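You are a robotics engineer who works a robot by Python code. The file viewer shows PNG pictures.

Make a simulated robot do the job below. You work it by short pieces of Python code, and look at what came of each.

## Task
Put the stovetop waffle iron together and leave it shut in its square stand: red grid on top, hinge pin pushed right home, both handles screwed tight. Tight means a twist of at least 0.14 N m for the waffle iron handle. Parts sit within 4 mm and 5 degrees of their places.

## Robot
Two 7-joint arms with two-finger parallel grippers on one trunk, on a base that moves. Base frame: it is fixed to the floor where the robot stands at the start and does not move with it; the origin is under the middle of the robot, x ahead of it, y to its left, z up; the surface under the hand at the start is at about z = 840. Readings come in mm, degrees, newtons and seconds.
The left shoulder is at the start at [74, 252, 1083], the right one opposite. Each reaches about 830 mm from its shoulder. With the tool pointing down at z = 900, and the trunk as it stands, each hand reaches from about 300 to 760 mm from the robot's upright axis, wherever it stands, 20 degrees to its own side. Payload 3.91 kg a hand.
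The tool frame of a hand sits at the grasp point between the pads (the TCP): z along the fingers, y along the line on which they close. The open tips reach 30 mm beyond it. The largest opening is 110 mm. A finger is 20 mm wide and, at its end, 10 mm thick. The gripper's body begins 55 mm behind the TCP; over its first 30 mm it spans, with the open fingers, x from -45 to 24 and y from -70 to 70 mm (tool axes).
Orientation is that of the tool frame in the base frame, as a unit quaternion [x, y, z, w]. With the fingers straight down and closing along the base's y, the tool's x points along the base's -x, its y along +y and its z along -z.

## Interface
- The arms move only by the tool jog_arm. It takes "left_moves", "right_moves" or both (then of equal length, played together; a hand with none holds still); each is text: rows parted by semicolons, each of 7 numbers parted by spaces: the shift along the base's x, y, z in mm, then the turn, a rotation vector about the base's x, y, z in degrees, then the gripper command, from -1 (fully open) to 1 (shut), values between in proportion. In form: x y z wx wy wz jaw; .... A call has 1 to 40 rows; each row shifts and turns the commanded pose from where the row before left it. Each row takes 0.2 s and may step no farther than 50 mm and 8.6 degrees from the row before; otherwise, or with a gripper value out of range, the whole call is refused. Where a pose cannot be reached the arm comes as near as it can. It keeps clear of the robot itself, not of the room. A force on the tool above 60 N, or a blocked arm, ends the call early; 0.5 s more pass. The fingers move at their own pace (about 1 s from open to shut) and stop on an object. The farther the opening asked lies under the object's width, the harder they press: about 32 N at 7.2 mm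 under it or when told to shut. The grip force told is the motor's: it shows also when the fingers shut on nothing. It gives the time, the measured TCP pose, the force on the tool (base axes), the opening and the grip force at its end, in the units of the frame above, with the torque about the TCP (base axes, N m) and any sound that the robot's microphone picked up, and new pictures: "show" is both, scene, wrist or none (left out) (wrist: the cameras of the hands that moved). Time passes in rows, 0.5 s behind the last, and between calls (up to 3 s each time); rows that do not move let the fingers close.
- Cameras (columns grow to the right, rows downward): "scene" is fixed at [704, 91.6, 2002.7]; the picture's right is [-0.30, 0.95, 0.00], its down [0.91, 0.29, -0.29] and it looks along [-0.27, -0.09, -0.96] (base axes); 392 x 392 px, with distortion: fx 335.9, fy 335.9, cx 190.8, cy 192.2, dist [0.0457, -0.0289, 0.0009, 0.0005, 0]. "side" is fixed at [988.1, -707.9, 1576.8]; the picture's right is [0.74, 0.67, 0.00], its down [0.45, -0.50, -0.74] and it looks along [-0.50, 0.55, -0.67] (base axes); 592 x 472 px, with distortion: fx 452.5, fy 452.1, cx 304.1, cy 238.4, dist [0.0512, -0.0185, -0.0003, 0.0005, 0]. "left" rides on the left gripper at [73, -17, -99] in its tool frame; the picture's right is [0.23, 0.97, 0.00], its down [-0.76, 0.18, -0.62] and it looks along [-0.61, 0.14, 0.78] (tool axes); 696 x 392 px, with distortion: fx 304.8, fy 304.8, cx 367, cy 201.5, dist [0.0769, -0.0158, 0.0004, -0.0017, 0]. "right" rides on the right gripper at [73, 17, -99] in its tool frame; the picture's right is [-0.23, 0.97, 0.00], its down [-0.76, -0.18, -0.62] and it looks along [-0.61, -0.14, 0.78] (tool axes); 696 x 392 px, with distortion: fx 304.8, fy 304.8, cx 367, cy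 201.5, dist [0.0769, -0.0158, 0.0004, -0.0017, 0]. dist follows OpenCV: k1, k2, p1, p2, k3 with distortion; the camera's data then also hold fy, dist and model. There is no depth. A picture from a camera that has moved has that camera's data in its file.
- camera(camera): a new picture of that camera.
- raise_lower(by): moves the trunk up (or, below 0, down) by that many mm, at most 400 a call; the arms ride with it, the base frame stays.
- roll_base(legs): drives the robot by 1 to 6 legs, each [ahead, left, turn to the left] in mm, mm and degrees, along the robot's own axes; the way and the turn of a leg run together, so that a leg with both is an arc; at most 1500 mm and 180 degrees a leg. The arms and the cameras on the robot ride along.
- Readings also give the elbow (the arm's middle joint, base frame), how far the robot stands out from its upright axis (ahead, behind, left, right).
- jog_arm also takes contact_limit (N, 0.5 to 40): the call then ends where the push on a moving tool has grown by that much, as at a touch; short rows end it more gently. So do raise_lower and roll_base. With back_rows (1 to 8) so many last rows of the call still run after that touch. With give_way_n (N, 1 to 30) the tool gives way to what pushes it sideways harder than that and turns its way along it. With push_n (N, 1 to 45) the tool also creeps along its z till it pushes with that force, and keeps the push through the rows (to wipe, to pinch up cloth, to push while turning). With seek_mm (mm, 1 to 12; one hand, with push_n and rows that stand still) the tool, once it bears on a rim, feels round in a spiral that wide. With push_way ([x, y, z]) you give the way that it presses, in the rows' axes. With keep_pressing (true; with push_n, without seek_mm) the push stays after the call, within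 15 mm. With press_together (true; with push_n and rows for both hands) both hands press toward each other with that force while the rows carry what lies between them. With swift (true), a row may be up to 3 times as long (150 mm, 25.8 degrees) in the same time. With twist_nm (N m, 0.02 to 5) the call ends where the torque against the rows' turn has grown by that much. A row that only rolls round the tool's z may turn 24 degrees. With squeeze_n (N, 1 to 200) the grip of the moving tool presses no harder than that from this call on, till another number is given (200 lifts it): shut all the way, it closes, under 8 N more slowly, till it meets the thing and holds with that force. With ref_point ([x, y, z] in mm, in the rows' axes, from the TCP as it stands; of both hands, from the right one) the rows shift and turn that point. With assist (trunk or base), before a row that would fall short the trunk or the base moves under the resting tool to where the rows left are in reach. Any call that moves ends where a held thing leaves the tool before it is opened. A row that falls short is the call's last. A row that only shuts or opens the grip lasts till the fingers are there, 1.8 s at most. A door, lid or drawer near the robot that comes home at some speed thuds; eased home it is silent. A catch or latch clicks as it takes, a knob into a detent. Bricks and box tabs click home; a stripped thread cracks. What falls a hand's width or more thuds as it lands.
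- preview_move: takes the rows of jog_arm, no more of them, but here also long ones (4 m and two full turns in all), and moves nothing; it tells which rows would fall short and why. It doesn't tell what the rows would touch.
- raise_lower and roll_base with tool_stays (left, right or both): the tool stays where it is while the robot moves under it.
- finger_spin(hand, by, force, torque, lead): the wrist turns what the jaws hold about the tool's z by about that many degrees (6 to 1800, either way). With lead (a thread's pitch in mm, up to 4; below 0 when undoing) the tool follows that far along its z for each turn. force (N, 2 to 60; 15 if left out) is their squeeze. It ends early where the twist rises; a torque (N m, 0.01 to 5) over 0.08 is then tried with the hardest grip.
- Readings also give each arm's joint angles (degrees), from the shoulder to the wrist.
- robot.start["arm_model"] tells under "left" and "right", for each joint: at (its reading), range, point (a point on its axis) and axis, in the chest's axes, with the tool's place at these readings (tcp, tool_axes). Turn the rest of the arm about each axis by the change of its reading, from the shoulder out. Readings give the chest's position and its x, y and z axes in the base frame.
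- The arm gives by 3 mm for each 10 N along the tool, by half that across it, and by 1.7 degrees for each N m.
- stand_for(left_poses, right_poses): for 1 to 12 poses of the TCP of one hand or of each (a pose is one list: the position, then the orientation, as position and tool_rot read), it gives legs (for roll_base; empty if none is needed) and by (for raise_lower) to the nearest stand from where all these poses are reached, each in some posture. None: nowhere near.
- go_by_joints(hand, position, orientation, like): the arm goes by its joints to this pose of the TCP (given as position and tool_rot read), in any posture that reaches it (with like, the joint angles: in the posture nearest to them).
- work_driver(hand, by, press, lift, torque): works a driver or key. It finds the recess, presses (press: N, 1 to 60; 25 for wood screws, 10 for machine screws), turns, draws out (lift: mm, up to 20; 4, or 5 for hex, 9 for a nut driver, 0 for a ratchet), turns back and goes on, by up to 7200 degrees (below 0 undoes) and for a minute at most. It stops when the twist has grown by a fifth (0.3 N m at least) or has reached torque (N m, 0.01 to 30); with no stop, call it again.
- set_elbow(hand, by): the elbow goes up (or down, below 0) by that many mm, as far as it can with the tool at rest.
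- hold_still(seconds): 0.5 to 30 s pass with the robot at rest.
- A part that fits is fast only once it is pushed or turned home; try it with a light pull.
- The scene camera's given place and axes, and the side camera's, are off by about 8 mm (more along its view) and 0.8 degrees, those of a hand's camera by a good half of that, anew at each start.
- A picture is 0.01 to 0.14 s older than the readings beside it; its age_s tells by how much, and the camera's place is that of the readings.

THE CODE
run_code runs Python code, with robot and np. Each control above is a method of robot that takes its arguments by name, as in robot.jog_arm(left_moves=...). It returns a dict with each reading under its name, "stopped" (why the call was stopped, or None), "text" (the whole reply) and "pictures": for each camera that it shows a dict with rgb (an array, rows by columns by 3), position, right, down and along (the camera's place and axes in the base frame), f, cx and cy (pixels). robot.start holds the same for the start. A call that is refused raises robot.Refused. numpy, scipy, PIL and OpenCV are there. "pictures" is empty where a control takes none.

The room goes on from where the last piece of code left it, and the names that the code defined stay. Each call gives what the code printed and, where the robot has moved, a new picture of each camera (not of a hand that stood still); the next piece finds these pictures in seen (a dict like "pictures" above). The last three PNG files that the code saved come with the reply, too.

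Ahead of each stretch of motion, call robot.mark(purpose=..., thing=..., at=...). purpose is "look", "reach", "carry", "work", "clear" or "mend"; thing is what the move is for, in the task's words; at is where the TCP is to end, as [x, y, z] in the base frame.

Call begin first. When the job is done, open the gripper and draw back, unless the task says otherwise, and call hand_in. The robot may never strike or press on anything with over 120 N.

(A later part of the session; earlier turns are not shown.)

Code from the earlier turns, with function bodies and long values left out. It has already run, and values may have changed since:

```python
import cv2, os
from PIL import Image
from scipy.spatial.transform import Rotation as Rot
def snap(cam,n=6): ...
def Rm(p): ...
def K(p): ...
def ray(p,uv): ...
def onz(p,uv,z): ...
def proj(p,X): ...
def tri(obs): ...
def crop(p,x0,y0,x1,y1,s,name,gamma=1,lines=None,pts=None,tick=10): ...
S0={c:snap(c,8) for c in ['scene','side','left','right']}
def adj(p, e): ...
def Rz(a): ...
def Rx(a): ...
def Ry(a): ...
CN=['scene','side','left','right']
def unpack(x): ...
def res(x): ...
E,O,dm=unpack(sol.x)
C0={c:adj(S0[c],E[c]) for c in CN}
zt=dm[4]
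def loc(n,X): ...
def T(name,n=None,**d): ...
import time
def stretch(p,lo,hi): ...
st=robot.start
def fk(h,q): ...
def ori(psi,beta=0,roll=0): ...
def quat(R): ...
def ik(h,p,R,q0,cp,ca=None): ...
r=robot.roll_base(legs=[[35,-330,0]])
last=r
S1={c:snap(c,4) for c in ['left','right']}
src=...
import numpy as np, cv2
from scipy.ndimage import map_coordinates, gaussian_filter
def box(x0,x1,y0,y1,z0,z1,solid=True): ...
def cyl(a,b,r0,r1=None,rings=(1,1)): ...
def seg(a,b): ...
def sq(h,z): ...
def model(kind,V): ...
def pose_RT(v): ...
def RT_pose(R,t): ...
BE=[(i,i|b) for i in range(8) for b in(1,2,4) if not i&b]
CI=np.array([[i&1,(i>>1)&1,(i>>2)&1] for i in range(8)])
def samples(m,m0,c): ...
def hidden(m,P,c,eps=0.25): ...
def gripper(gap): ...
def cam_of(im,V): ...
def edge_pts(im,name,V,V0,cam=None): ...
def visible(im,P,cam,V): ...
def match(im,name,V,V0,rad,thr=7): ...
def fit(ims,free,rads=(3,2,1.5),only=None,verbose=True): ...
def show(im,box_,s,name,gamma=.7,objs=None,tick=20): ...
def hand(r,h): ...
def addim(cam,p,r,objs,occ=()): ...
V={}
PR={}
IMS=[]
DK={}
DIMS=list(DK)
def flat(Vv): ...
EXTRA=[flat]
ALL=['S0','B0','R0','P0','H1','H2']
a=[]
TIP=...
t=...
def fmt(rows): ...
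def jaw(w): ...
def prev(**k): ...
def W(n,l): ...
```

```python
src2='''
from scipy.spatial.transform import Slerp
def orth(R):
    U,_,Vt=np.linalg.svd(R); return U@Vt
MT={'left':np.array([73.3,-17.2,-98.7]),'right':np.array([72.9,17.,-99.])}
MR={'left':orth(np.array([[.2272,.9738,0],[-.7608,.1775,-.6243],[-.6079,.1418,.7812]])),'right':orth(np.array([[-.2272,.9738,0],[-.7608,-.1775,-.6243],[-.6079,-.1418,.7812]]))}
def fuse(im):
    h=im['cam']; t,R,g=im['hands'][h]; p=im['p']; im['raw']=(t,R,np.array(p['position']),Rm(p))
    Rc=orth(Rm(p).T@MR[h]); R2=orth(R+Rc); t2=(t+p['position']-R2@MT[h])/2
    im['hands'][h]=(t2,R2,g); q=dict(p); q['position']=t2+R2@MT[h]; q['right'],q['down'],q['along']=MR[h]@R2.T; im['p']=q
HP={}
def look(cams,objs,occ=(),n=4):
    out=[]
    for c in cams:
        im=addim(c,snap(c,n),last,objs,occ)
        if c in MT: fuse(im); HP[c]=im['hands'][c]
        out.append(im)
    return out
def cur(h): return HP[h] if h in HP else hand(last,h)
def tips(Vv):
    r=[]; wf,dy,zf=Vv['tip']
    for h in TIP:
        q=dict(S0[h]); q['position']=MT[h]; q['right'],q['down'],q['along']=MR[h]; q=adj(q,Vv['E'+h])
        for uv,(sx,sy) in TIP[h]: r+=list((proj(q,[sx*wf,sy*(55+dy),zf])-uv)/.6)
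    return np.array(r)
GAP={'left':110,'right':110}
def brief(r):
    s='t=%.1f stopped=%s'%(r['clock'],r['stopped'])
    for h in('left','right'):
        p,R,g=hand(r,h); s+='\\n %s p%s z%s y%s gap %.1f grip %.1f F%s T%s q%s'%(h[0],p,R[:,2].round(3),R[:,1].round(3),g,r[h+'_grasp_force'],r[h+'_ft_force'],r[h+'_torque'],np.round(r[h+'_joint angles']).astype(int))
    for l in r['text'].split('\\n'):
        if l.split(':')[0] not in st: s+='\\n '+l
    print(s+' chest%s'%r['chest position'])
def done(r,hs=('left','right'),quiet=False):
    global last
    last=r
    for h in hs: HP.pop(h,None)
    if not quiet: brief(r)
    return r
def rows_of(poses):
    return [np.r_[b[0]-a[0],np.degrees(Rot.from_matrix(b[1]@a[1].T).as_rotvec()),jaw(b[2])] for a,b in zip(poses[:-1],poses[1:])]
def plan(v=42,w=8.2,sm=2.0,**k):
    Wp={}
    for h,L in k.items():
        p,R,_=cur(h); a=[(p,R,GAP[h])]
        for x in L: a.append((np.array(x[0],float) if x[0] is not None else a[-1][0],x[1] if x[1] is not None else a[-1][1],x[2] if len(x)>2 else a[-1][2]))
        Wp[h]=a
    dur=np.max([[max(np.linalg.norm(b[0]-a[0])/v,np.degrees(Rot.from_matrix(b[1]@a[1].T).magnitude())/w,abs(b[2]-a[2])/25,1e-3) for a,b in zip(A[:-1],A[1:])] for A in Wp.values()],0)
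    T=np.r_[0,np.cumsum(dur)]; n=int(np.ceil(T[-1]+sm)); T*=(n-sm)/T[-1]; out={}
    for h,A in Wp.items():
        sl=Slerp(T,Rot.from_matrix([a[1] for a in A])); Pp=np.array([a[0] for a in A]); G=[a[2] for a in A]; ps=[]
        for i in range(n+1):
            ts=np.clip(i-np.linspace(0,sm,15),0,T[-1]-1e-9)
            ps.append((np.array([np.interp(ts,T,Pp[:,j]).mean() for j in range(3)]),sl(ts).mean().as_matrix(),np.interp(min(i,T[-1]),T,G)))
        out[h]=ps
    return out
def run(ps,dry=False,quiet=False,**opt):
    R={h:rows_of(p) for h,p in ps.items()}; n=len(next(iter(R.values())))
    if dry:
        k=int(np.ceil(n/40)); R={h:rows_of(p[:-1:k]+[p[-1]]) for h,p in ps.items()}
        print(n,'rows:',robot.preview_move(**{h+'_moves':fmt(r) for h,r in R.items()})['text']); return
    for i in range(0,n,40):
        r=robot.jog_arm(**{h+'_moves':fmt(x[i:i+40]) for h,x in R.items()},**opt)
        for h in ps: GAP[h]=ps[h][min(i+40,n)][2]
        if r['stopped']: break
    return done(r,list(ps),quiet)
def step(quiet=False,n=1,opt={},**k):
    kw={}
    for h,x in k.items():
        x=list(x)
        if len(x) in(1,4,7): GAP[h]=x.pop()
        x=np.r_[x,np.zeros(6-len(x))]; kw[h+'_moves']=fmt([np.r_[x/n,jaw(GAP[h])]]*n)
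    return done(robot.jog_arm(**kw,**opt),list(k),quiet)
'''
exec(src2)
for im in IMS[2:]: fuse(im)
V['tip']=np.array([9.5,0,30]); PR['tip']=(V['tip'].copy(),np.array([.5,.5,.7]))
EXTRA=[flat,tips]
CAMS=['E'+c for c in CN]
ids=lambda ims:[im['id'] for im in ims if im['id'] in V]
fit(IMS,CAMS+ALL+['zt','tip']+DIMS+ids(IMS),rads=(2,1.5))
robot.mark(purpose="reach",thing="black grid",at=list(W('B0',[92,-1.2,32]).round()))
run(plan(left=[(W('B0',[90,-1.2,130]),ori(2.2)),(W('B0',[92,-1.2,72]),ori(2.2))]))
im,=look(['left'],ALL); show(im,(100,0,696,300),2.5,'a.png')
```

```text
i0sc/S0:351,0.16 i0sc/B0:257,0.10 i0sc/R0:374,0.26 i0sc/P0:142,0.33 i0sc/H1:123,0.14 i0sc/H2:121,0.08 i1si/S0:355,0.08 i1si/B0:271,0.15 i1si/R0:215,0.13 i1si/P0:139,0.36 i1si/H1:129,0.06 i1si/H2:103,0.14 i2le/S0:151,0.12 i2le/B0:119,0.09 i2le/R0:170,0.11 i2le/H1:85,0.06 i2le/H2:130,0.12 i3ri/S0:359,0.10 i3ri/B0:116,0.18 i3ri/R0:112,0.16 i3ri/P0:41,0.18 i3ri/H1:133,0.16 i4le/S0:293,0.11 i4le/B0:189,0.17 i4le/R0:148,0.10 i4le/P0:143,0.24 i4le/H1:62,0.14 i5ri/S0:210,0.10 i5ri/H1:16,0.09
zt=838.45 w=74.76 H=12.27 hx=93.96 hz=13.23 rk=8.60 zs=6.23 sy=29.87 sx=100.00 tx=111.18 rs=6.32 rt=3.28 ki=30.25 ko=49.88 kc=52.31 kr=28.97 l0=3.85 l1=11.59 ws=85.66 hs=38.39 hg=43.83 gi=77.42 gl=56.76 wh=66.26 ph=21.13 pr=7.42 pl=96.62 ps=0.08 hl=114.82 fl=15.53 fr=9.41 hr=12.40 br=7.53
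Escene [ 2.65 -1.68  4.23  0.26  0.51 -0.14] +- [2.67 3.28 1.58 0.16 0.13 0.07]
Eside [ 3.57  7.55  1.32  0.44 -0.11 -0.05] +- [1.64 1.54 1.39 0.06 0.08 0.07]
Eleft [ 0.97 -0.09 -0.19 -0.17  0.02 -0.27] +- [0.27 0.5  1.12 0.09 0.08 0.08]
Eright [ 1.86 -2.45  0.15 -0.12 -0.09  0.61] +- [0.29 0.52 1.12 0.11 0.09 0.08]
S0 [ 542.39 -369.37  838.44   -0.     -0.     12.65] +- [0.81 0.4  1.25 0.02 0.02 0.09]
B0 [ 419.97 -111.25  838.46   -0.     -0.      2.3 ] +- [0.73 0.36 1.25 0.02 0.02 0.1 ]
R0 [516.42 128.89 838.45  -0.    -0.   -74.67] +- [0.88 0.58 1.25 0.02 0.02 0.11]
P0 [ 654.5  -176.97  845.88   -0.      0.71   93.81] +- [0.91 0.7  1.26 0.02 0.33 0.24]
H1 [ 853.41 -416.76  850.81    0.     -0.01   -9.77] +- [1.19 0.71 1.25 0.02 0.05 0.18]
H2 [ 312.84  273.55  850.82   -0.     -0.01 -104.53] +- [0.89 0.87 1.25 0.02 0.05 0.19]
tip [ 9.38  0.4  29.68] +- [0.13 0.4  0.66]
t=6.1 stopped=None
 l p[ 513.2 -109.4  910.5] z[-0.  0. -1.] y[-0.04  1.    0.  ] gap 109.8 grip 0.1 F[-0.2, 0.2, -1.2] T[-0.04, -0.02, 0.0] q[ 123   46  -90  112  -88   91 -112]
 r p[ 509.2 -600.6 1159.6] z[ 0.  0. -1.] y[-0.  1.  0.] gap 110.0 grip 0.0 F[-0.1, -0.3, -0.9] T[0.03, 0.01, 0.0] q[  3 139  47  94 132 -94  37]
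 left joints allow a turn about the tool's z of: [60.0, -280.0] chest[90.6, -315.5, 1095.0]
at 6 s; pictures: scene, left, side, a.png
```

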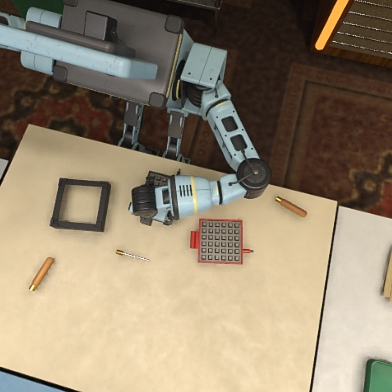

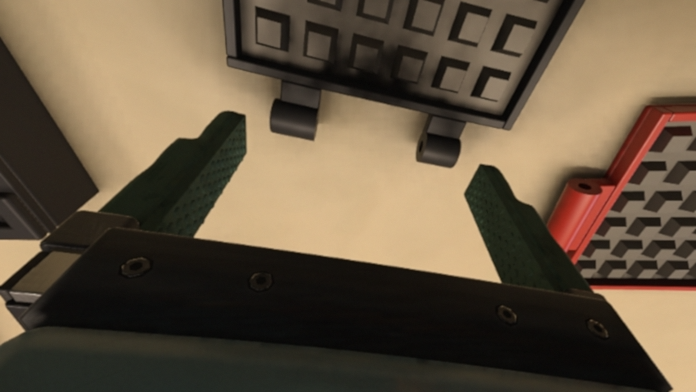

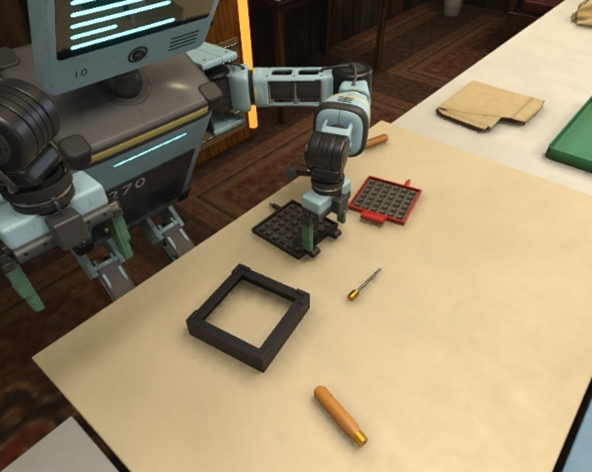

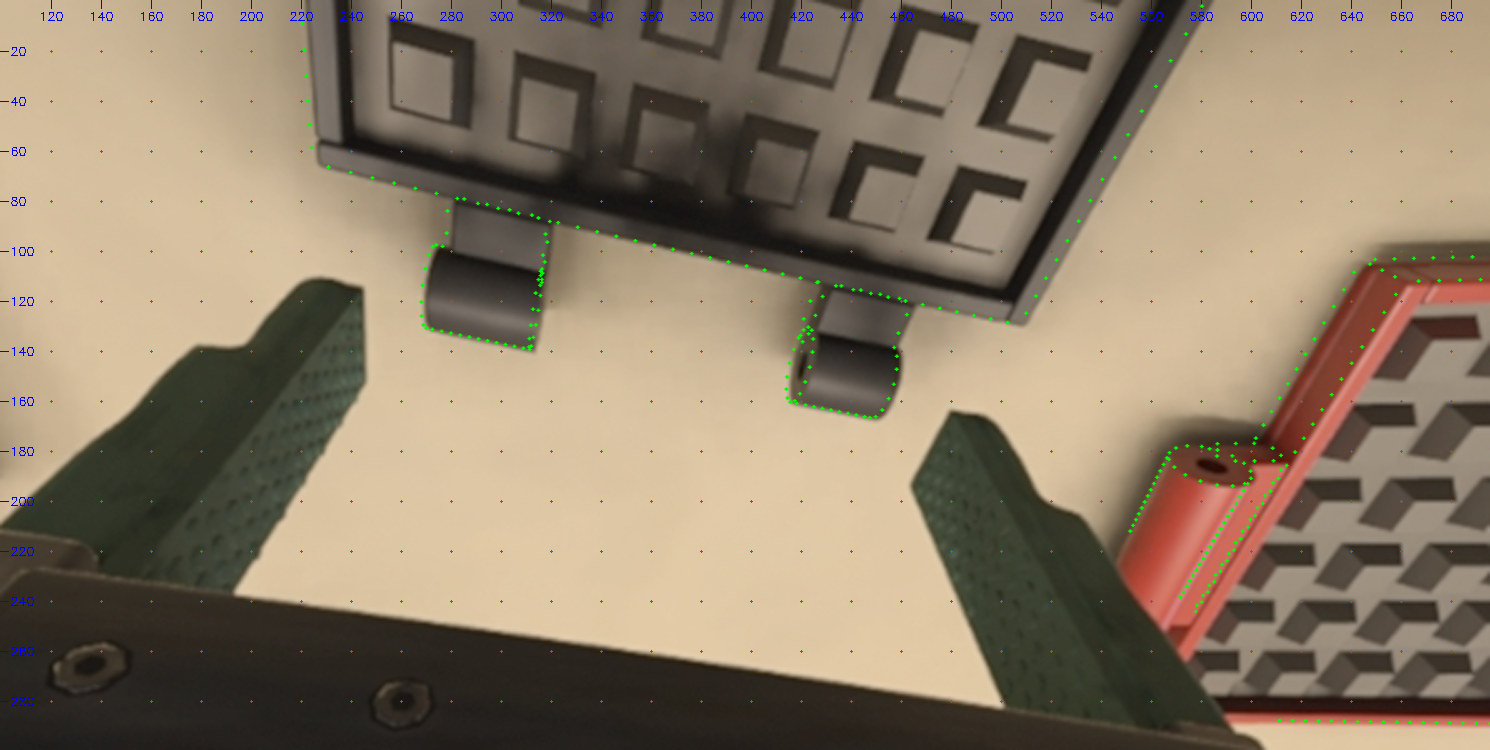

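```python
V['ps']=np.array([2.9]); DIMS.remove('ps'); PR['zt']=(np.array([840.]),1.5)
fit(IMS,CAMS+ALL+['zt','tip']+DIMS+ids(IMS),rads=(3,2,1.5))
print([V[i] for i in ids(IMS)])
g=W('B0',[91,-1.2,0]); g[2]=872.5; print(g)
run(plan(left=[(g,ori(V['B0'][5]))],v=20,sm=1),contact_limit=8)
if not last['stopped']:
    step(left=[0],n=1)
    done(robot.hold_still(seconds=0.5))
```

```text
i0sc/S0:350,0.16 i0sc/B0:258,0.10 i0sc/R0:381,0.26 i0sc/P0:136,0.75 i0sc/H1:123,0.14 i0sc/H2:119,0.08 i1si/S0:353,0.08 i1si/B0:289,0.16 i1si/R0:217,0.15 i1si/P0:134,0.36 i1si/H1:129,0.06 i1si/H2:103,0.13 i2le/S0:151,0.14 i2le/B0:125,0.10 i2le/R0:174,0.12 i2le/H1:92,0.06 i2le/H2:130,0.13 i3ri/S0:360,0.10 i3ri/B0:118,0.15 i3ri/R0:109,0.22 i3ri/P0:45,0.27 i3ri/H1:133,0.16 i4le/S0:291,0.11 i4le/B0:217,0.19 i4le/R0:163,0.15 i4le/P0:137,0.30 i4le/H1:58,0.13 i5ri/S0:211,0.10 i5ri/H1:14,0.10 i6le/S0:38,0.19 i6le/B0:131,0.22 i6le/R0:99,0.21
zt=839.15 w=74.75 H=12.53 hx=94.00 hz=13.06 rk=8.69 zs=6.47 sy=29.90 sx=100.06 tx=111.25 rs=6.33 rt=3.31 ki=30.26 ko=50.02 kc=52.54 kr=29.05 l0=4.01 l1=11.83 ws=85.61 hs=38.60 hg=44.14 gi=77.37 gl=56.76 wh=66.23 ph=21.28 pr=5.05 pl=97.37 hl=114.82 fl=15.52 fr=9.43 hr=12.41 br=7.59
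Escene [ 2.47 -1.52  3.27  0.23  0.49 -0.13] +- [2.65 3.27 1.4  0.16 0.13 0.07]
Eside [ 3.69  6.9   1.44  0.43 -0.1  -0.05] +- [1.59 1.35 1.22 0.06 0.08 0.07]
Eleft [ 0.92 -0.09 -1.03 -0.12  0.01 -0.24] +- [0.25 0.45 0.95 0.08 0.07 0.07]
Eright [ 1.89 -2.4  -0.57 -0.1  -0.1   0.59] +- [0.29 0.49 0.96 0.11 0.09 0.08]
S0 [ 542.25 -368.98  839.14   -0.     -0.01   12.64] +- [0.68 0.35 0.96 0.02 0.02 0.09]
B0 [ 419.81 -110.98  839.18   -0.     -0.      2.35] +- [0.6  0.31 0.96 0.02 0.02 0.09]
R0 [516.23 129.11 839.15   0.    -0.   -74.64] +- [0.71 0.46 0.96 0.02 0.02 0.1 ]
P0 [ 651.95 -176.63  844.18   -0.      2.83   91.18] +- [0.74 0.62 0.98 0.02 0.32 0.28]
H1 [ 853.31 -416.41  851.55   -0.     -0.01   -9.79] +- [0.96 0.64 0.96 0.02 0.05 0.18]
H2 [ 312.61  273.84  851.54   -0.     -0.01 -104.51] +- [0.79 0.72 0.96 0.02 0.05 0.19]
tip [ 9.43  0.67 29.62] +- [0.12 0.36 0.64]
[array([-0.03,  0.2 , -0.15, -0.04, -0.01, -0.03]), array([ 0.22, -0.13,  0.04,  0.01, -0.04,  0.06]), array([ 0.03,  0.13, -0.04,  0.06, -0.03, -0.02]), array([-0.01, -0.1 , -0.01, -0.05, -0.  , -0.01]), array([-0.26, -0.14, -0.01, -0.02,  0.08,  0.06])]
[ 510.78 -108.44  872.5 ]
t=8.0 stopped=None
 l p[ 511.4 -107.2  872.6] z[-0.  0. -1.] y[-0.04  1.    0.  ] gap 109.8 grip 0.1 F[0.1, 0.2, -0.1] T[-0.01, -0.01, 0.0] q[ 119   47  -92  112  -92   88 -112]
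 r p[ 509.1 -600.5 1159.6] z[ 0.  0. -1.] y[-0.  1.  0.] gap 110.0 grip 0.0 F[0.0, 0.1, -0.3] T[0.0, -0.01, -0.02] q[  3 139  47  94 132 -94  37]
 left joints allow a turn about the tool's z of: [60.0, -280.0] chest[90.5, -315.4, 1094.9]
t=9.0 stopped=None
 l p[ 511.5 -106.9  872.7] z[ 0.  0. -1.] y[-0.04  1.    0.  ] gap 102.8 grip 32.2 F[0.6, 0.6, -0.2] T[0.02, -0.03, -0.04] q[ 120   47  -93  112  -92   87 -112]
 r p[ 509.1 -600.6 1159.7] z[ 0.  0. -1.] y[-0.  1. -0.] gap 110.0 grip 0.1 F[-0.2, -0.7, -1.3] T[-0.01, 0.0, -0.03] q[  3 139  47  94 133 -94  37]
 left_mean force: [0.25, -0.09, 0.57]
 right_mean force: [-0.05, 0.02, 0.0]
 left joints allow a turn about the tool's z of: [60.0, -280.0] chest[91.3, -313.5, 1092.5]
t=9.5 stopped=None
 l p[ 511.5 -106.9  872.7] z[ 0.  0. -1.] y[-0.04  1.    0.  ] gap 102.8 grip 31.9 F[1.1, 0.8, -0.2] T[-0.03, 0.07, -0.05] q[ 120   47  -93  112  -92   87 -112]
 r p[ 509.2 -600.5 1159.6] z[ 0.  0. -1.] y[-0.  1.  0.] gap 110.0 grip 0.1 F[0.2, -0.2, 0.0] T[0.02, 0.0, 0.01] q[  3 139  47  94 133 -94  37]
 left_mean force: [0.27, -0.01, -0.12]
 right_mean force: [-0.02, 0.02, 0.07] chest[91.4, -313.5, 1092.5]
at 10 s; pictures: scene, left, side
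```

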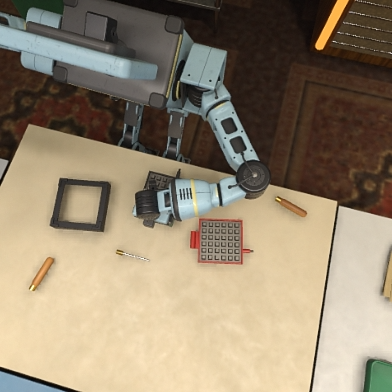

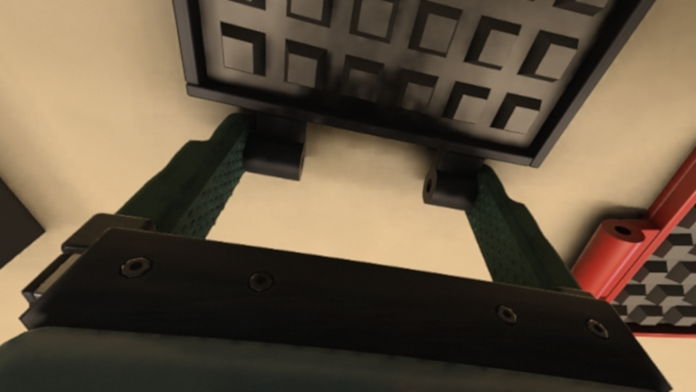

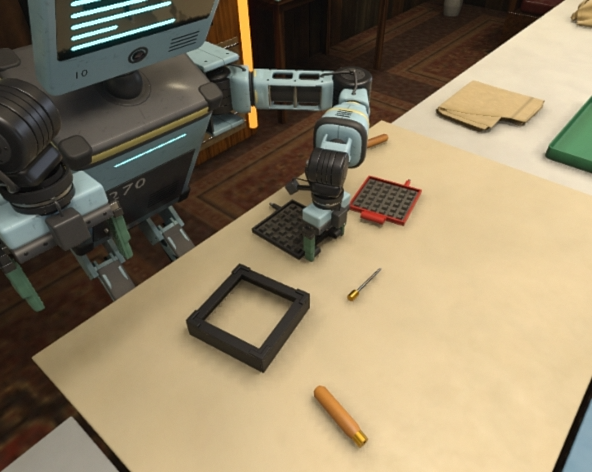

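```python
V['pr']=np.array([7.2]); V['P0']=np.array([654.5,-176.8,846.5,0,2.5,92.5])
robot.mark(purpose="carry",thing="black grid",at=list(W('S0',[91,-1.2,72]).round()))
done(robot.jog_arm(left_moves="0 0 3 0 0 0 1; 0 0 5 0 0 0 1; 0 0 4 0 0 0 1; 0 0 0 0 0 0 1; 0 0 0 0 0 0 1; 0 0 0 0 0 0 1"))
V['B1']=V['B0']+[0,0,9,0,-2,0]
ims=look(['left','side'],['B1','R0','S0']); EXTRA=[]
fit(ims,['B1']+ids(ims),rads=(6,4,2,1.5))
show(ims[0],(100,0,696,300),2.5,'a.png'); show(ims[1],(230,170,370,280),8,'b.png')
```

```text
t=10.8 stopped=None
 l p[ 511.1 -105.7  882.7] z[ 0.01  0.   -1.  ] y[-0.04  1.   -0.  ] gap 102.8 grip 32.1 F[0.1, -1.0, -3.0] T[0.03, -0.14, 0.04] q[ 122   47  -92  113  -91   88 -112]
 r p[ 509.3 -600.5 1159.6] z[ 0.  0. -1.] y[-0.  1.  0.] gap 110.0 grip 0.0 F[0.2, -0.2, 0.0] T[0.02, -0.01, -0.04] q[  3 139  47  94 133 -94  37]
 left_mean force: [-0.36, -0.47, -3.63]
 right_mean force: [-0.08, 0.0, -0.05]
 left joints allow a turn about the tool's z of: [60.0, -280.0] chest[91.5, -313.5, 1092.5]
i7le/B1:100,0.11 i7le/R0:79,0.16 i7le/S0:20,0.07 i8si/B1:187,0.11 i8si/R0:187,0.17 i8si/S0:353,0.09

B1 [ 420.56 -108.97  844.76   -0.4    -3.69    2.49] +- [0.14 0.21 0.19 0.15 0.16 0.1 ]
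at 11 s; pictures: scene, left, side, a.png, b.png
```

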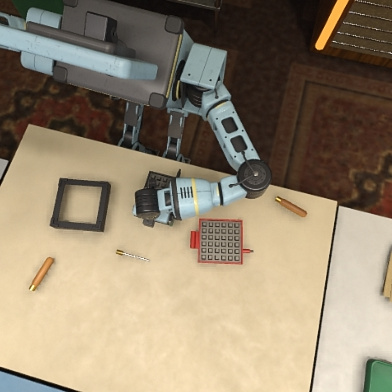

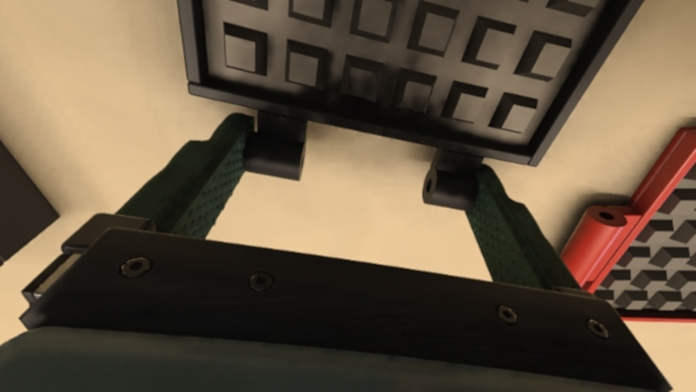

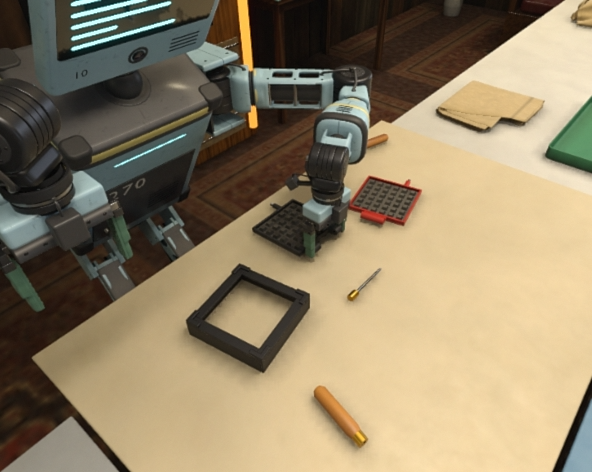

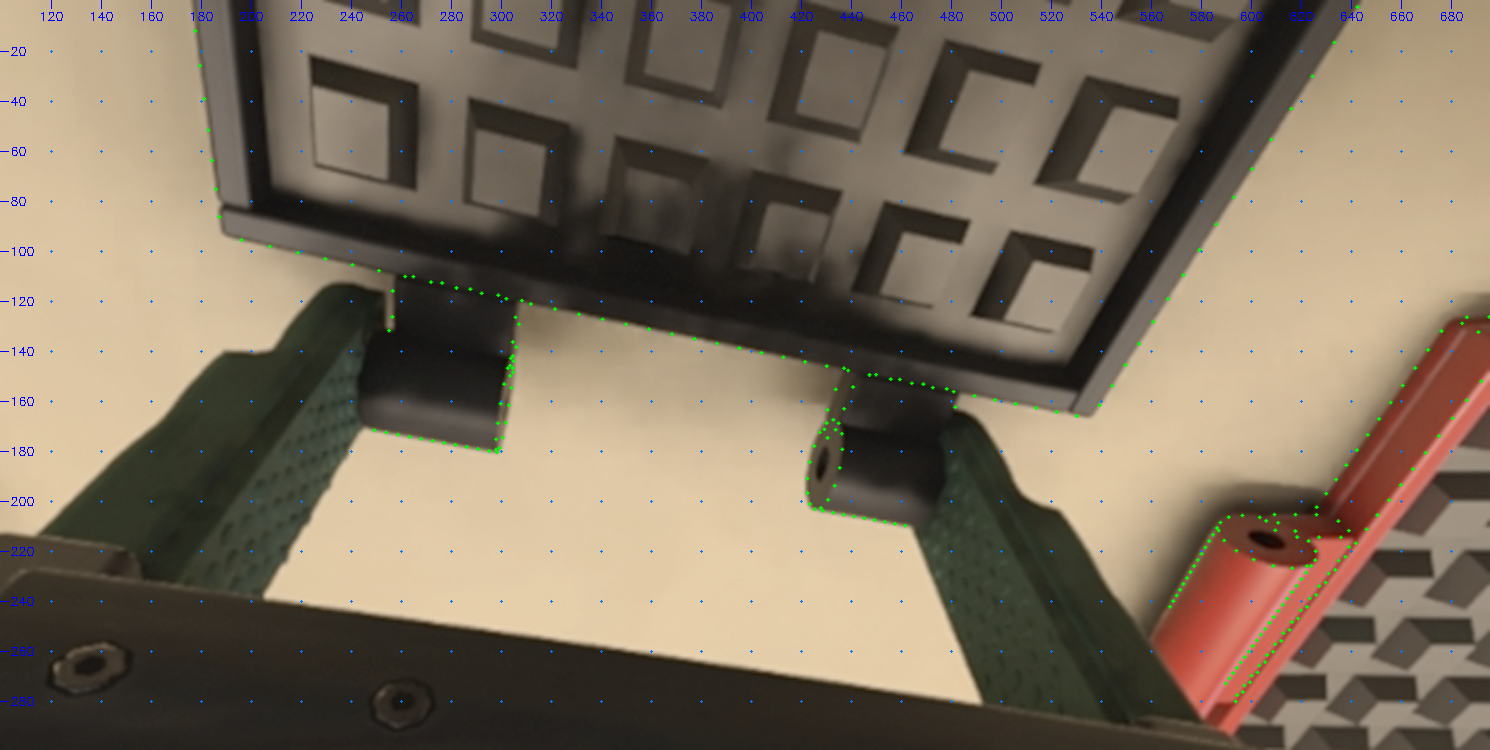

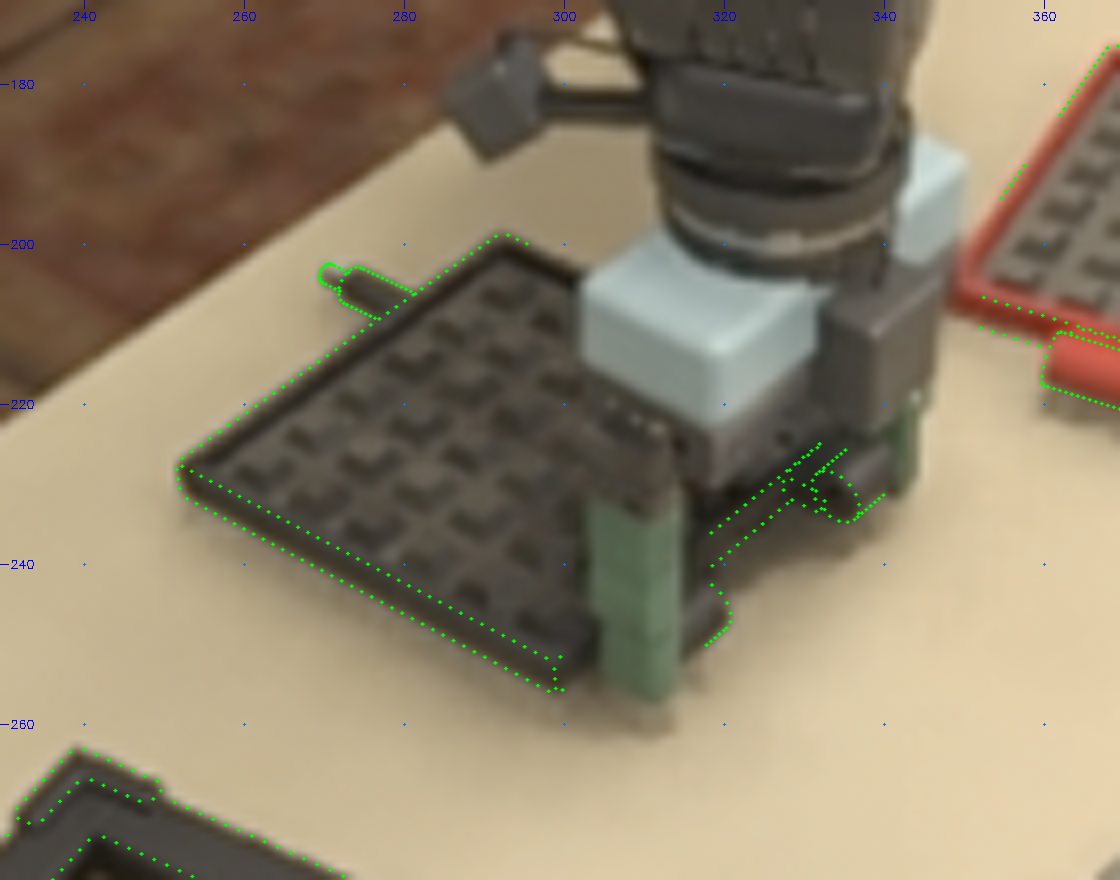

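```python
CP=np.array(last['chest position']); CA=orth(np.array(last['chest axes']).T)
for p in ([400,-330,1030],W('B1',[-88,30,80]),W('S0',[-88,30,70])):
    q,e,pts=ik('right',p,ori(2.4),np.array([125,40,85,105,88,-92,100.]),CP); print(q,e,pts[3])
q,e,pts=ik('right',[400,-330,1030],ori(2.4),np.array([125,40,85,105,88,-92,100.]),CP)
robot.mark(purpose="reach",thing="black grid",at=list(W('B1',[-88,30,31]).round()))
done(robot.go_by_joints(hand='right',position=[400,-330,1030],orientation=list(quat(ori(2.4))),like=list(q)))
ps=plan(right=[(W('B1',[-88,15,100]),ori(2.4),40),(W('B1',[-86,30,62]),None)]); run(ps,dry=True)
```

```text
[ 119.14   11.51  -62.92  114.2    99.92 -115.    102.25] 0.004735102982922732 [ 441.2  -604.67 1085.48]
[127.63 -23.   -89.99  85.53  95.94 -83.85 106.22] 16.471325756799683 [ 401.51 -406.9  1116.53]
[  99.43   17.65  -64.11  114.22   77.69 -115.     86.91] 0.004559766182733751 [ 417.07 -639.67  975.12]
t=16.5 stopped=None
 l p[ 511.2 -105.5  882.8] z[-0.  0. -1.] y[-0.04  1.    0.  ] gap 102.8 grip 32.3 F[0.2, -0.4, -2.6] T[0.09, 0.06, -0.01] q[ 121   47  -92  112  -90   88 -112]
 r p[ 400.6 -330.1 1030.5] z[-0. -0. -1.] y[-0.04  1.    0.  ] gap 110.0 grip 0.0 F[0.4, -0.8, 0.0] T[0.0, 0.01, 0.0] q[ 132   16  -76  114  107 -101   99] chest[91.5, -313.5, 1092.6]
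10 rows: right hand would fall short: row 7, 8, 9, 10 (row 7: the arm would meet the robot's body; short by 38.0 mm and 0.0 degrees; no clear posture reaches the last pose from here; it does with the base 0.0 mm ahead and 100.0 to the left; it does with the tool turned by [20.0, 22.0, 0.0] degrees about the base axes; with assist the robot looks for a place from which the rows are in reach)
at 17 s; pictures: scene, right, side
```

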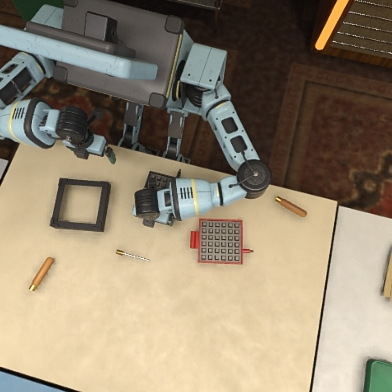

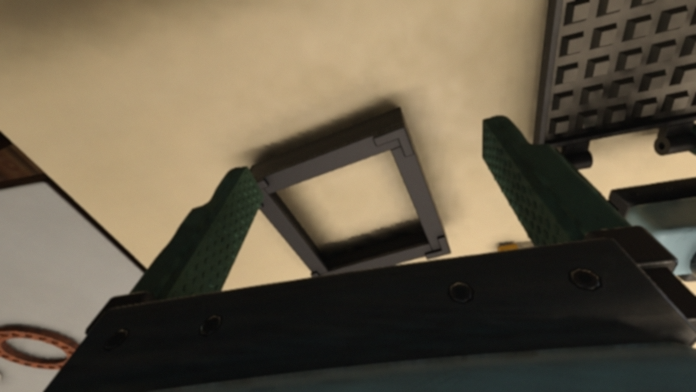

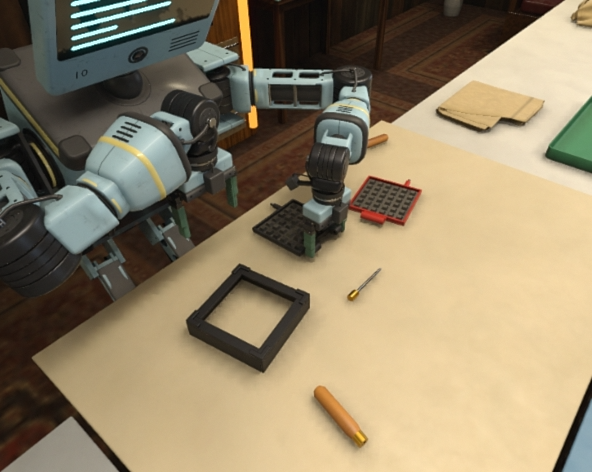

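```python
ims=look(['right'],['B1','S0'])
pl,Rl,_=cur('left'); dv=np.array([15,-58,0.])
ps=plan(left=[(pl+dv,None),(pl+dv,None)],right=[(W('B1',[-88,15,100])+dv,ori(2.4),36),(W('B1',[-86,30,62])+dv,None)]); run(ps,dry=True)
prev(left=[(pl+dv,Rl),(pl+dv,Rl),(pl+dv+[0,0,60],Rl),(W('S0',[91,0,100]),ori(12.6)),(W('S0',[91,0,70]),ori(12.6))],right=[(W('B1',[-88,30,100])+dv,ori(2.4)),(W('B1',[-87,30,31])+dv,ori(2.4)),(W('B1',[-84,30,100])+dv,ori(2.4)),(W('S0',[-88,30,100]),ori(12.6)),(W('S0',[-88,30,70]),ori(12.6))])
```

```text
8 rows: right hand would fall short: row 7 (row 7: the arm would meet the robot's body; short by 19.0 mm and 0.0 degrees; the last pose is in reach with the trunk moved by 50.0 mm; with assist the robot looks for a place from which the rows are in reach)
right hand would fall short: row 1, 2, 3 (row 1: the arm would meet the robot's body; short by 30.0 mm and 0.0 degrees; another posture of the arm reaches the last pose; with assist the robot looks for a place from which the rows are in reach)
at 17 s; pictures: scene, side
```

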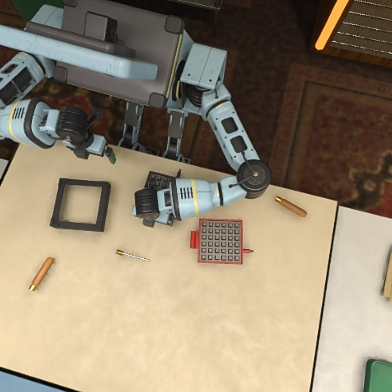

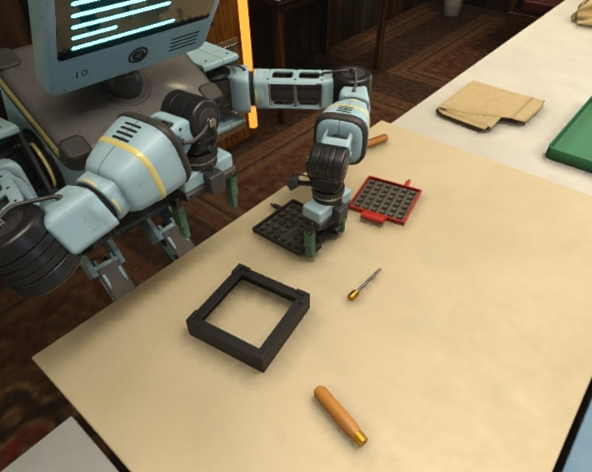

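```python
for dv,dy in (([50,-40,0],0),([50,-30,0],10),([80,-20,0],10),([20,-30,0],20)):
    dv=np.array(dv,float); f=lambda l:pl+dv+Rz(dy)@(W('B1',l)-pl); print(dv,dy,f([-87,30,31]))
    run(plan(left=[(pl+dv,Rz(dy)@Rl),(None,None),(pl+dv+[0,0,60],None),(W('S0',[91,0,100]),ori(12.6)),(W('S0',[91,0,70]),ori(12.6))],right=[(f([-88,25,90]),ori(2.4+dy),36),(f([-87,30,31]),None),(f([-84,30,100]),None),(W('S0',[-88,30,100]),ori(12.6)),(W('S0',[-88,30,70]),ori(12.6))]),dry=True)
```

```text
[ 50. -40.   0.] 0 [ 380.53 -122.65  869.89]
18 rows: right hand would fall short: row 7 (row 7: the arm would meet the robot's body; short by 35.0 mm and 0.0 degrees; another posture of the arm reaches the last pose; with assist the robot looks for a place from which the rows are in reach)
[ 50. -30.   0.] 10 [ 379.31 -144.37  869.89]
17 rows: every row is in reach
[ 80. -20.   0.] 10 [ 409.31 -134.37  869.89]
17 rows: right hand would fall short: row 7 (row 7: the arm would meet the robot's body; short by 20.0 mm and 0.0 degrees; another posture of the arm reaches the last pose; with assist the robot looks for a place from which the rows are in reach)
[ 20. -30.   0.] 20 [ 353.61 -175.82  869.89]
16 rows: every row is in reach
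at 17 s; pictures: scene, side
```

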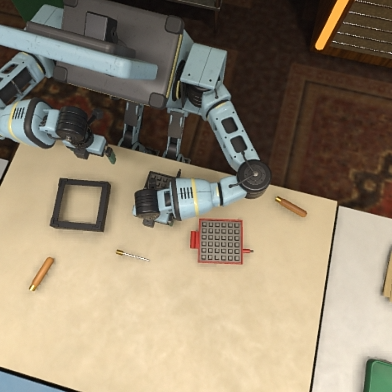

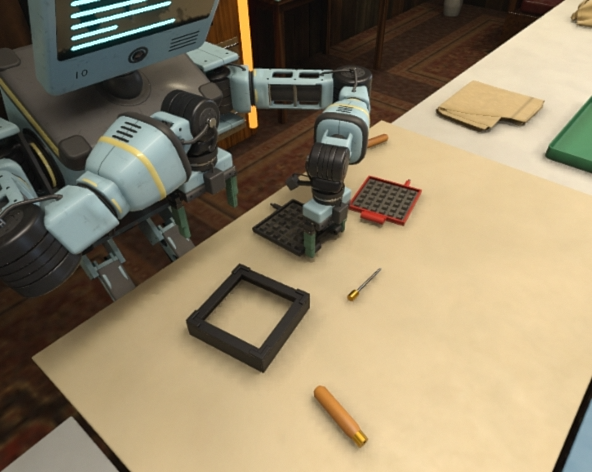

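```python
dv=np.array([25,-30,0.]); dy=20; f=lambda l:pl+dv+Rz(dy)@(W('B1',l)-pl)
robot.mark(purpose="reach",thing="black grid",at=list(f([-87,30,31]).round()))
run(plan(left=[(pl+dv,Rz(dy)@Rl),(None,None)],right=[(f([-88,25,100]),ori(2.4+dy),36),(f([-86,30,62]),None)],v=28))
R,t=pose_RT(V['B1']); V['B2']=RT_pose(Rz(dy)@R,f([0,0,0]))
ims=look(['left','right','side'],['B2','R0','S0'])
fit(ims,['B2']+ids(ims),rads=(6,4,2,1.5)); print([V[i] for i in ids(ims)])
show(ims[1],(100,0,696,300),2.5,'a.png')
```

```text
t=18.9 stopped=None
 l p[ 538.  -136.5  884.3] z[ 0.  0. -1.] y[-0.37  0.93 -0.  ] gap 102.8 grip 32.0 F[0.1, 1.0, -1.5] T[0.06, 0.18, -0.16] q[121  40 -92 106 -90  88 -93]
 r p[ 356.3 -175.8  902.1] z[ 0.01  0.   -1.  ] y[-0.38  0.93  0.  ] gap 36.0 grip 0.1 F[-0.4, 0.0, 0.1] T[0.02, 0.01, -0.02] q[123 -10 -90  99  91 -89  87]
 left joints allow a turn about the tool's z of: [80.0, -260.0]
 right joints allow a turn about the tool's z of: [80.0, -260.0] chest[91.4, -313.3, 1092.5]
i10le/B2:102,0.15 i10le/R0:42,0.14 i10le/S0:16,0.09 i11ri/B2:71,0.14 i11ri/S0:75,0.15 i12si/B2:155,0.18 i12si/R0:189,0.16 i12si/S0:360,0.09

B2 [ 452.57 -169.97  845.43   -0.55   -3.91   21.86] +- [0.14 0.13 0.13 0.13 0.12 0.08]
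[array([-0.23,  0.21, -0.25, -0.  ,  0.1 ,  0.06]), array([-0.67, -0.37,  0.45, -0.12,  0.03,  0.03])]
at 19 s; pictures: scene, right, left, side, a.png
```

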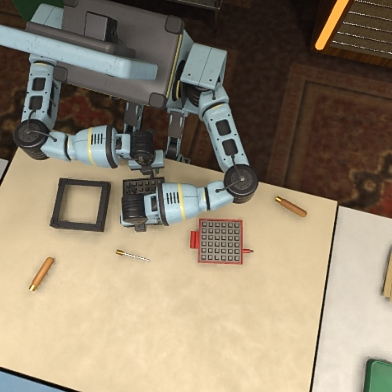

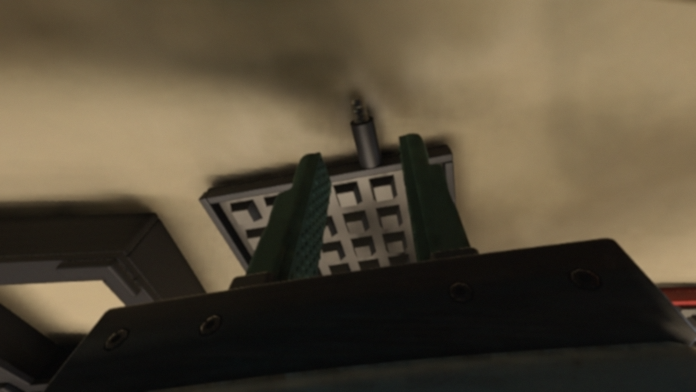

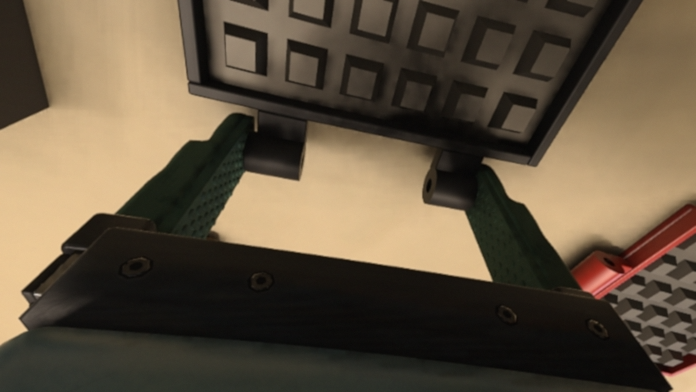

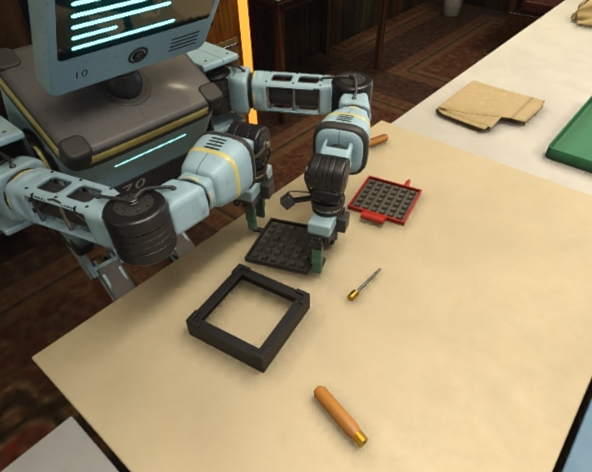

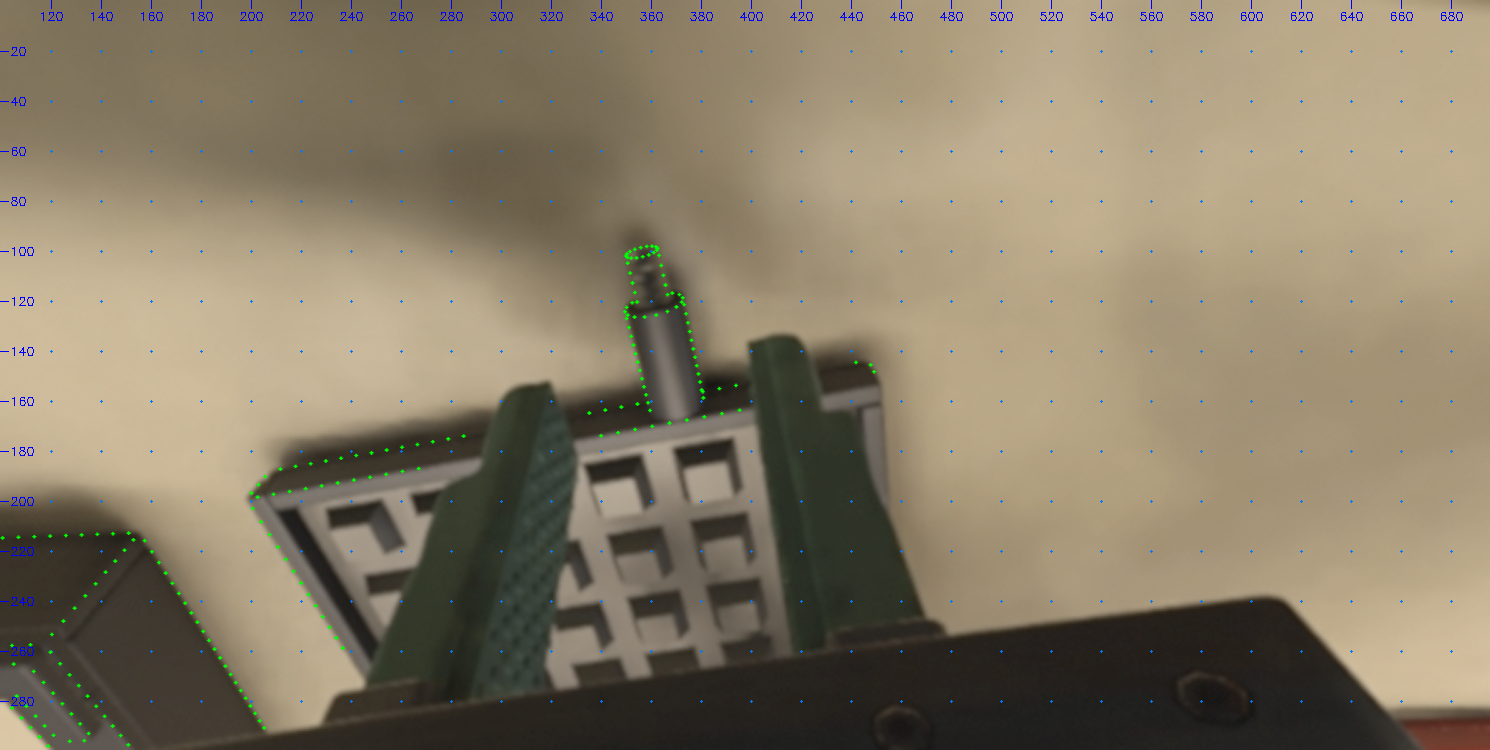

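```python
EXTRA=[flat,tips]
for k in('ph','pr','pl'): DIMS.remove(k)
for im in IMS:
    if 'P0' in im['objs']: im['objs'].remove('P0')
OBJ=['S0','B0','R0','H1','H2','B1','B2']
fit(IMS,CAMS+OBJ+['zt','tip']+DIMS+ids(IMS),rads=(2,1.5))
g=W('B2',[-88.5,30,6.4]); print(g); g[2]=V['zt'][0]+31.8
run(plan(right=[(g,ori(V['B2'][5]),28)],v=20,sm=1),contact_limit=6)
if not last['stopped']: step(right=[0])
```

```text
i0sc/S0:350,0.16 i0sc/B0:256,0.10 i0sc/R0:379,0.27 i0sc/H1:127,0.14 i0sc/H2:121,0.09 i1si/S0:356,0.08 i1si/B0:277,0.19 i1si/R0:220,0.15 i1si/H1:131,0.06 i1si/H2:105,0.16 i2le/S0:151,0.14 i2le/B0:125,0.10 i2le/R0:167,0.11 i2le/H1:85,0.06 i2le/H2:132,0.12 i3ri/S0:358,0.10 i3ri/B0:115,0.20 i3ri/R0:112,0.25 i3ri/H1:135,0.16 i4le/S0:292,0.11 i4le/B0:218,0.19 i4le/R0:140,0.12 i4le/H1:54,0.16 i5ri/S0:210,0.10 i5ri/H1:17,0.09 i6le/S0:38,0.17 i6le/B0:128,0.20 i6le/R0:93,0.15 i7le/B1:102,0.09 i7le/R0:78,0.12 i7le/S0:20,0.07 i8si/B1:188,0.12 i8si/R0:190,0.16 i8si/S0:356,0.08 i9ri/B1:89,0.09 i9ri/S0:280,0.10 i10le/B2:101,0.10 i10le/R0:43,0.11 i10le/S0:16,0.09 i11ri/B2:69,0.08 i11ri/S0:75,0.12 i12si/B2:155,0.13 i12si/R0:190,0.16 i12si/S0:359,0.08
zt=839.30 w=74.73 H=12.53 hx=94.00 hz=12.89 rk=8.82 zs=6.26 sy=30.14 sx=100.25 tx=111.22 rs=6.26 rt=3.43 ki=30.22 ko=49.90 kc=52.57 kr=28.99 l0=4.24 l1=11.97 ws=85.61 hs=38.64 hg=44.24 gi=77.32 gl=56.72 wh=66.24 hl=114.82 fl=15.50 fr=9.41 hr=12.41 br=7.56
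Escene [ 2.29 -1.38  2.88  0.22  0.46 -0.16] +- [2.64 3.22 1.2  0.16 0.12 0.06]
Eside [ 3.84  6.43  0.97  0.43 -0.1  -0.1 ] +- [1.23 0.88 0.97 0.05 0.07 0.06]
Eleft [ 1.2   0.12 -1.31 -0.17  0.09 -0.25] +- [0.22 0.34 0.34 0.07 0.06 0.06]
Eright [ 1.69 -2.28 -0.56 -0.18 -0.15  0.59] +- [0.25 0.38 0.41 0.08 0.07 0.06]
S0 [ 541.9  -368.82  839.28   -0.     -0.     12.65] +- [0.46 0.27 0.11 0.02 0.02 0.07]
B0 [ 419.52 -110.71  839.34   -0.     -0.01    2.34] +- [0.4  0.24 0.11 0.02 0.02 0.08]
R0 [516.1  129.41 839.3    0.    -0.01 -74.65] +- [0.51 0.35 0.11 0.02 0.02 0.09]
H1 [ 852.94 -416.3   851.68    0.     -0.01   -9.77] +- [0.72 0.56 0.15 0.02 0.05 0.17]
H2 [ 312.55  274.27  851.68    0.     -0.01 -104.54] +- [0.63 0.6  0.15 0.02 0.05 0.18]
B1 [ 420.27 -108.58  845.03   -0.38   -3.66    2.44] +- [0.41 0.28 0.24 0.13 0.17 0.11]
B2 [ 452.32 -169.87  845.71   -0.36   -3.85   21.94] +- [0.4  0.24 0.19 0.14 0.13 0.1 ]
tip [ 9.44  0.73 29.7 ] +- [0.12 0.25 0.57]
[ 358.8  -175.15  845.97]
t=20.5 stopped=None
 l p[ 538.  -136.5  884.4] z[ 0.  0. -1.] y[-0.37  0.93 -0.  ] gap 102.8 grip 32.6 F[-1.0, 0.7, -2.7] T[0.08, 0.17, -0.16] q[121  40 -92 106 -90  88 -93]
 r p[ 359.2 -177.7  871.6] z[-0. -0. -1.] y[-0.37  0.93  0.  ] gap 27.7 grip 0.1 F[0.1, -1.0, 0.0] T[0.02, 0.02, 0.02] q[121 -10 -94  98  89 -86  87]
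 right joints allow a turn about the tool's z of: [80.0, -250.0] chest[91.4, -313.4, 1092.9]
t=21.1 stopped=None
 l p[ 537.3 -137.6  884.3] z[ 0. -0. -1.] y[-0.38  0.93 -0.  ] gap 102.8 grip 31.7 F[-0.4, -1.8, -3.2] T[0.0, 0.0, 0.02] q[121  40 -92 106 -90  88 -92]
 r p[ 359.  -177.2  871.7] z[-0. -0. -1.] y[-0.38  0.93  0.  ] gap 12.6 grip 32.0 F[-1.1, 0.8, -1.0] T[0.1, -0.02, 0.08] q[121 -10 -94  98  89 -86  87]
 left_mean force: [0.12, 0.26, -2.21]
 right_mean force: [0.06, 0.75, -0.08]
 right joints allow a turn about the tool's z of: [80.0, -250.0] chest[91.4, -313.4, 1092.8]
at 21 s; pictures: scene, right, side
```

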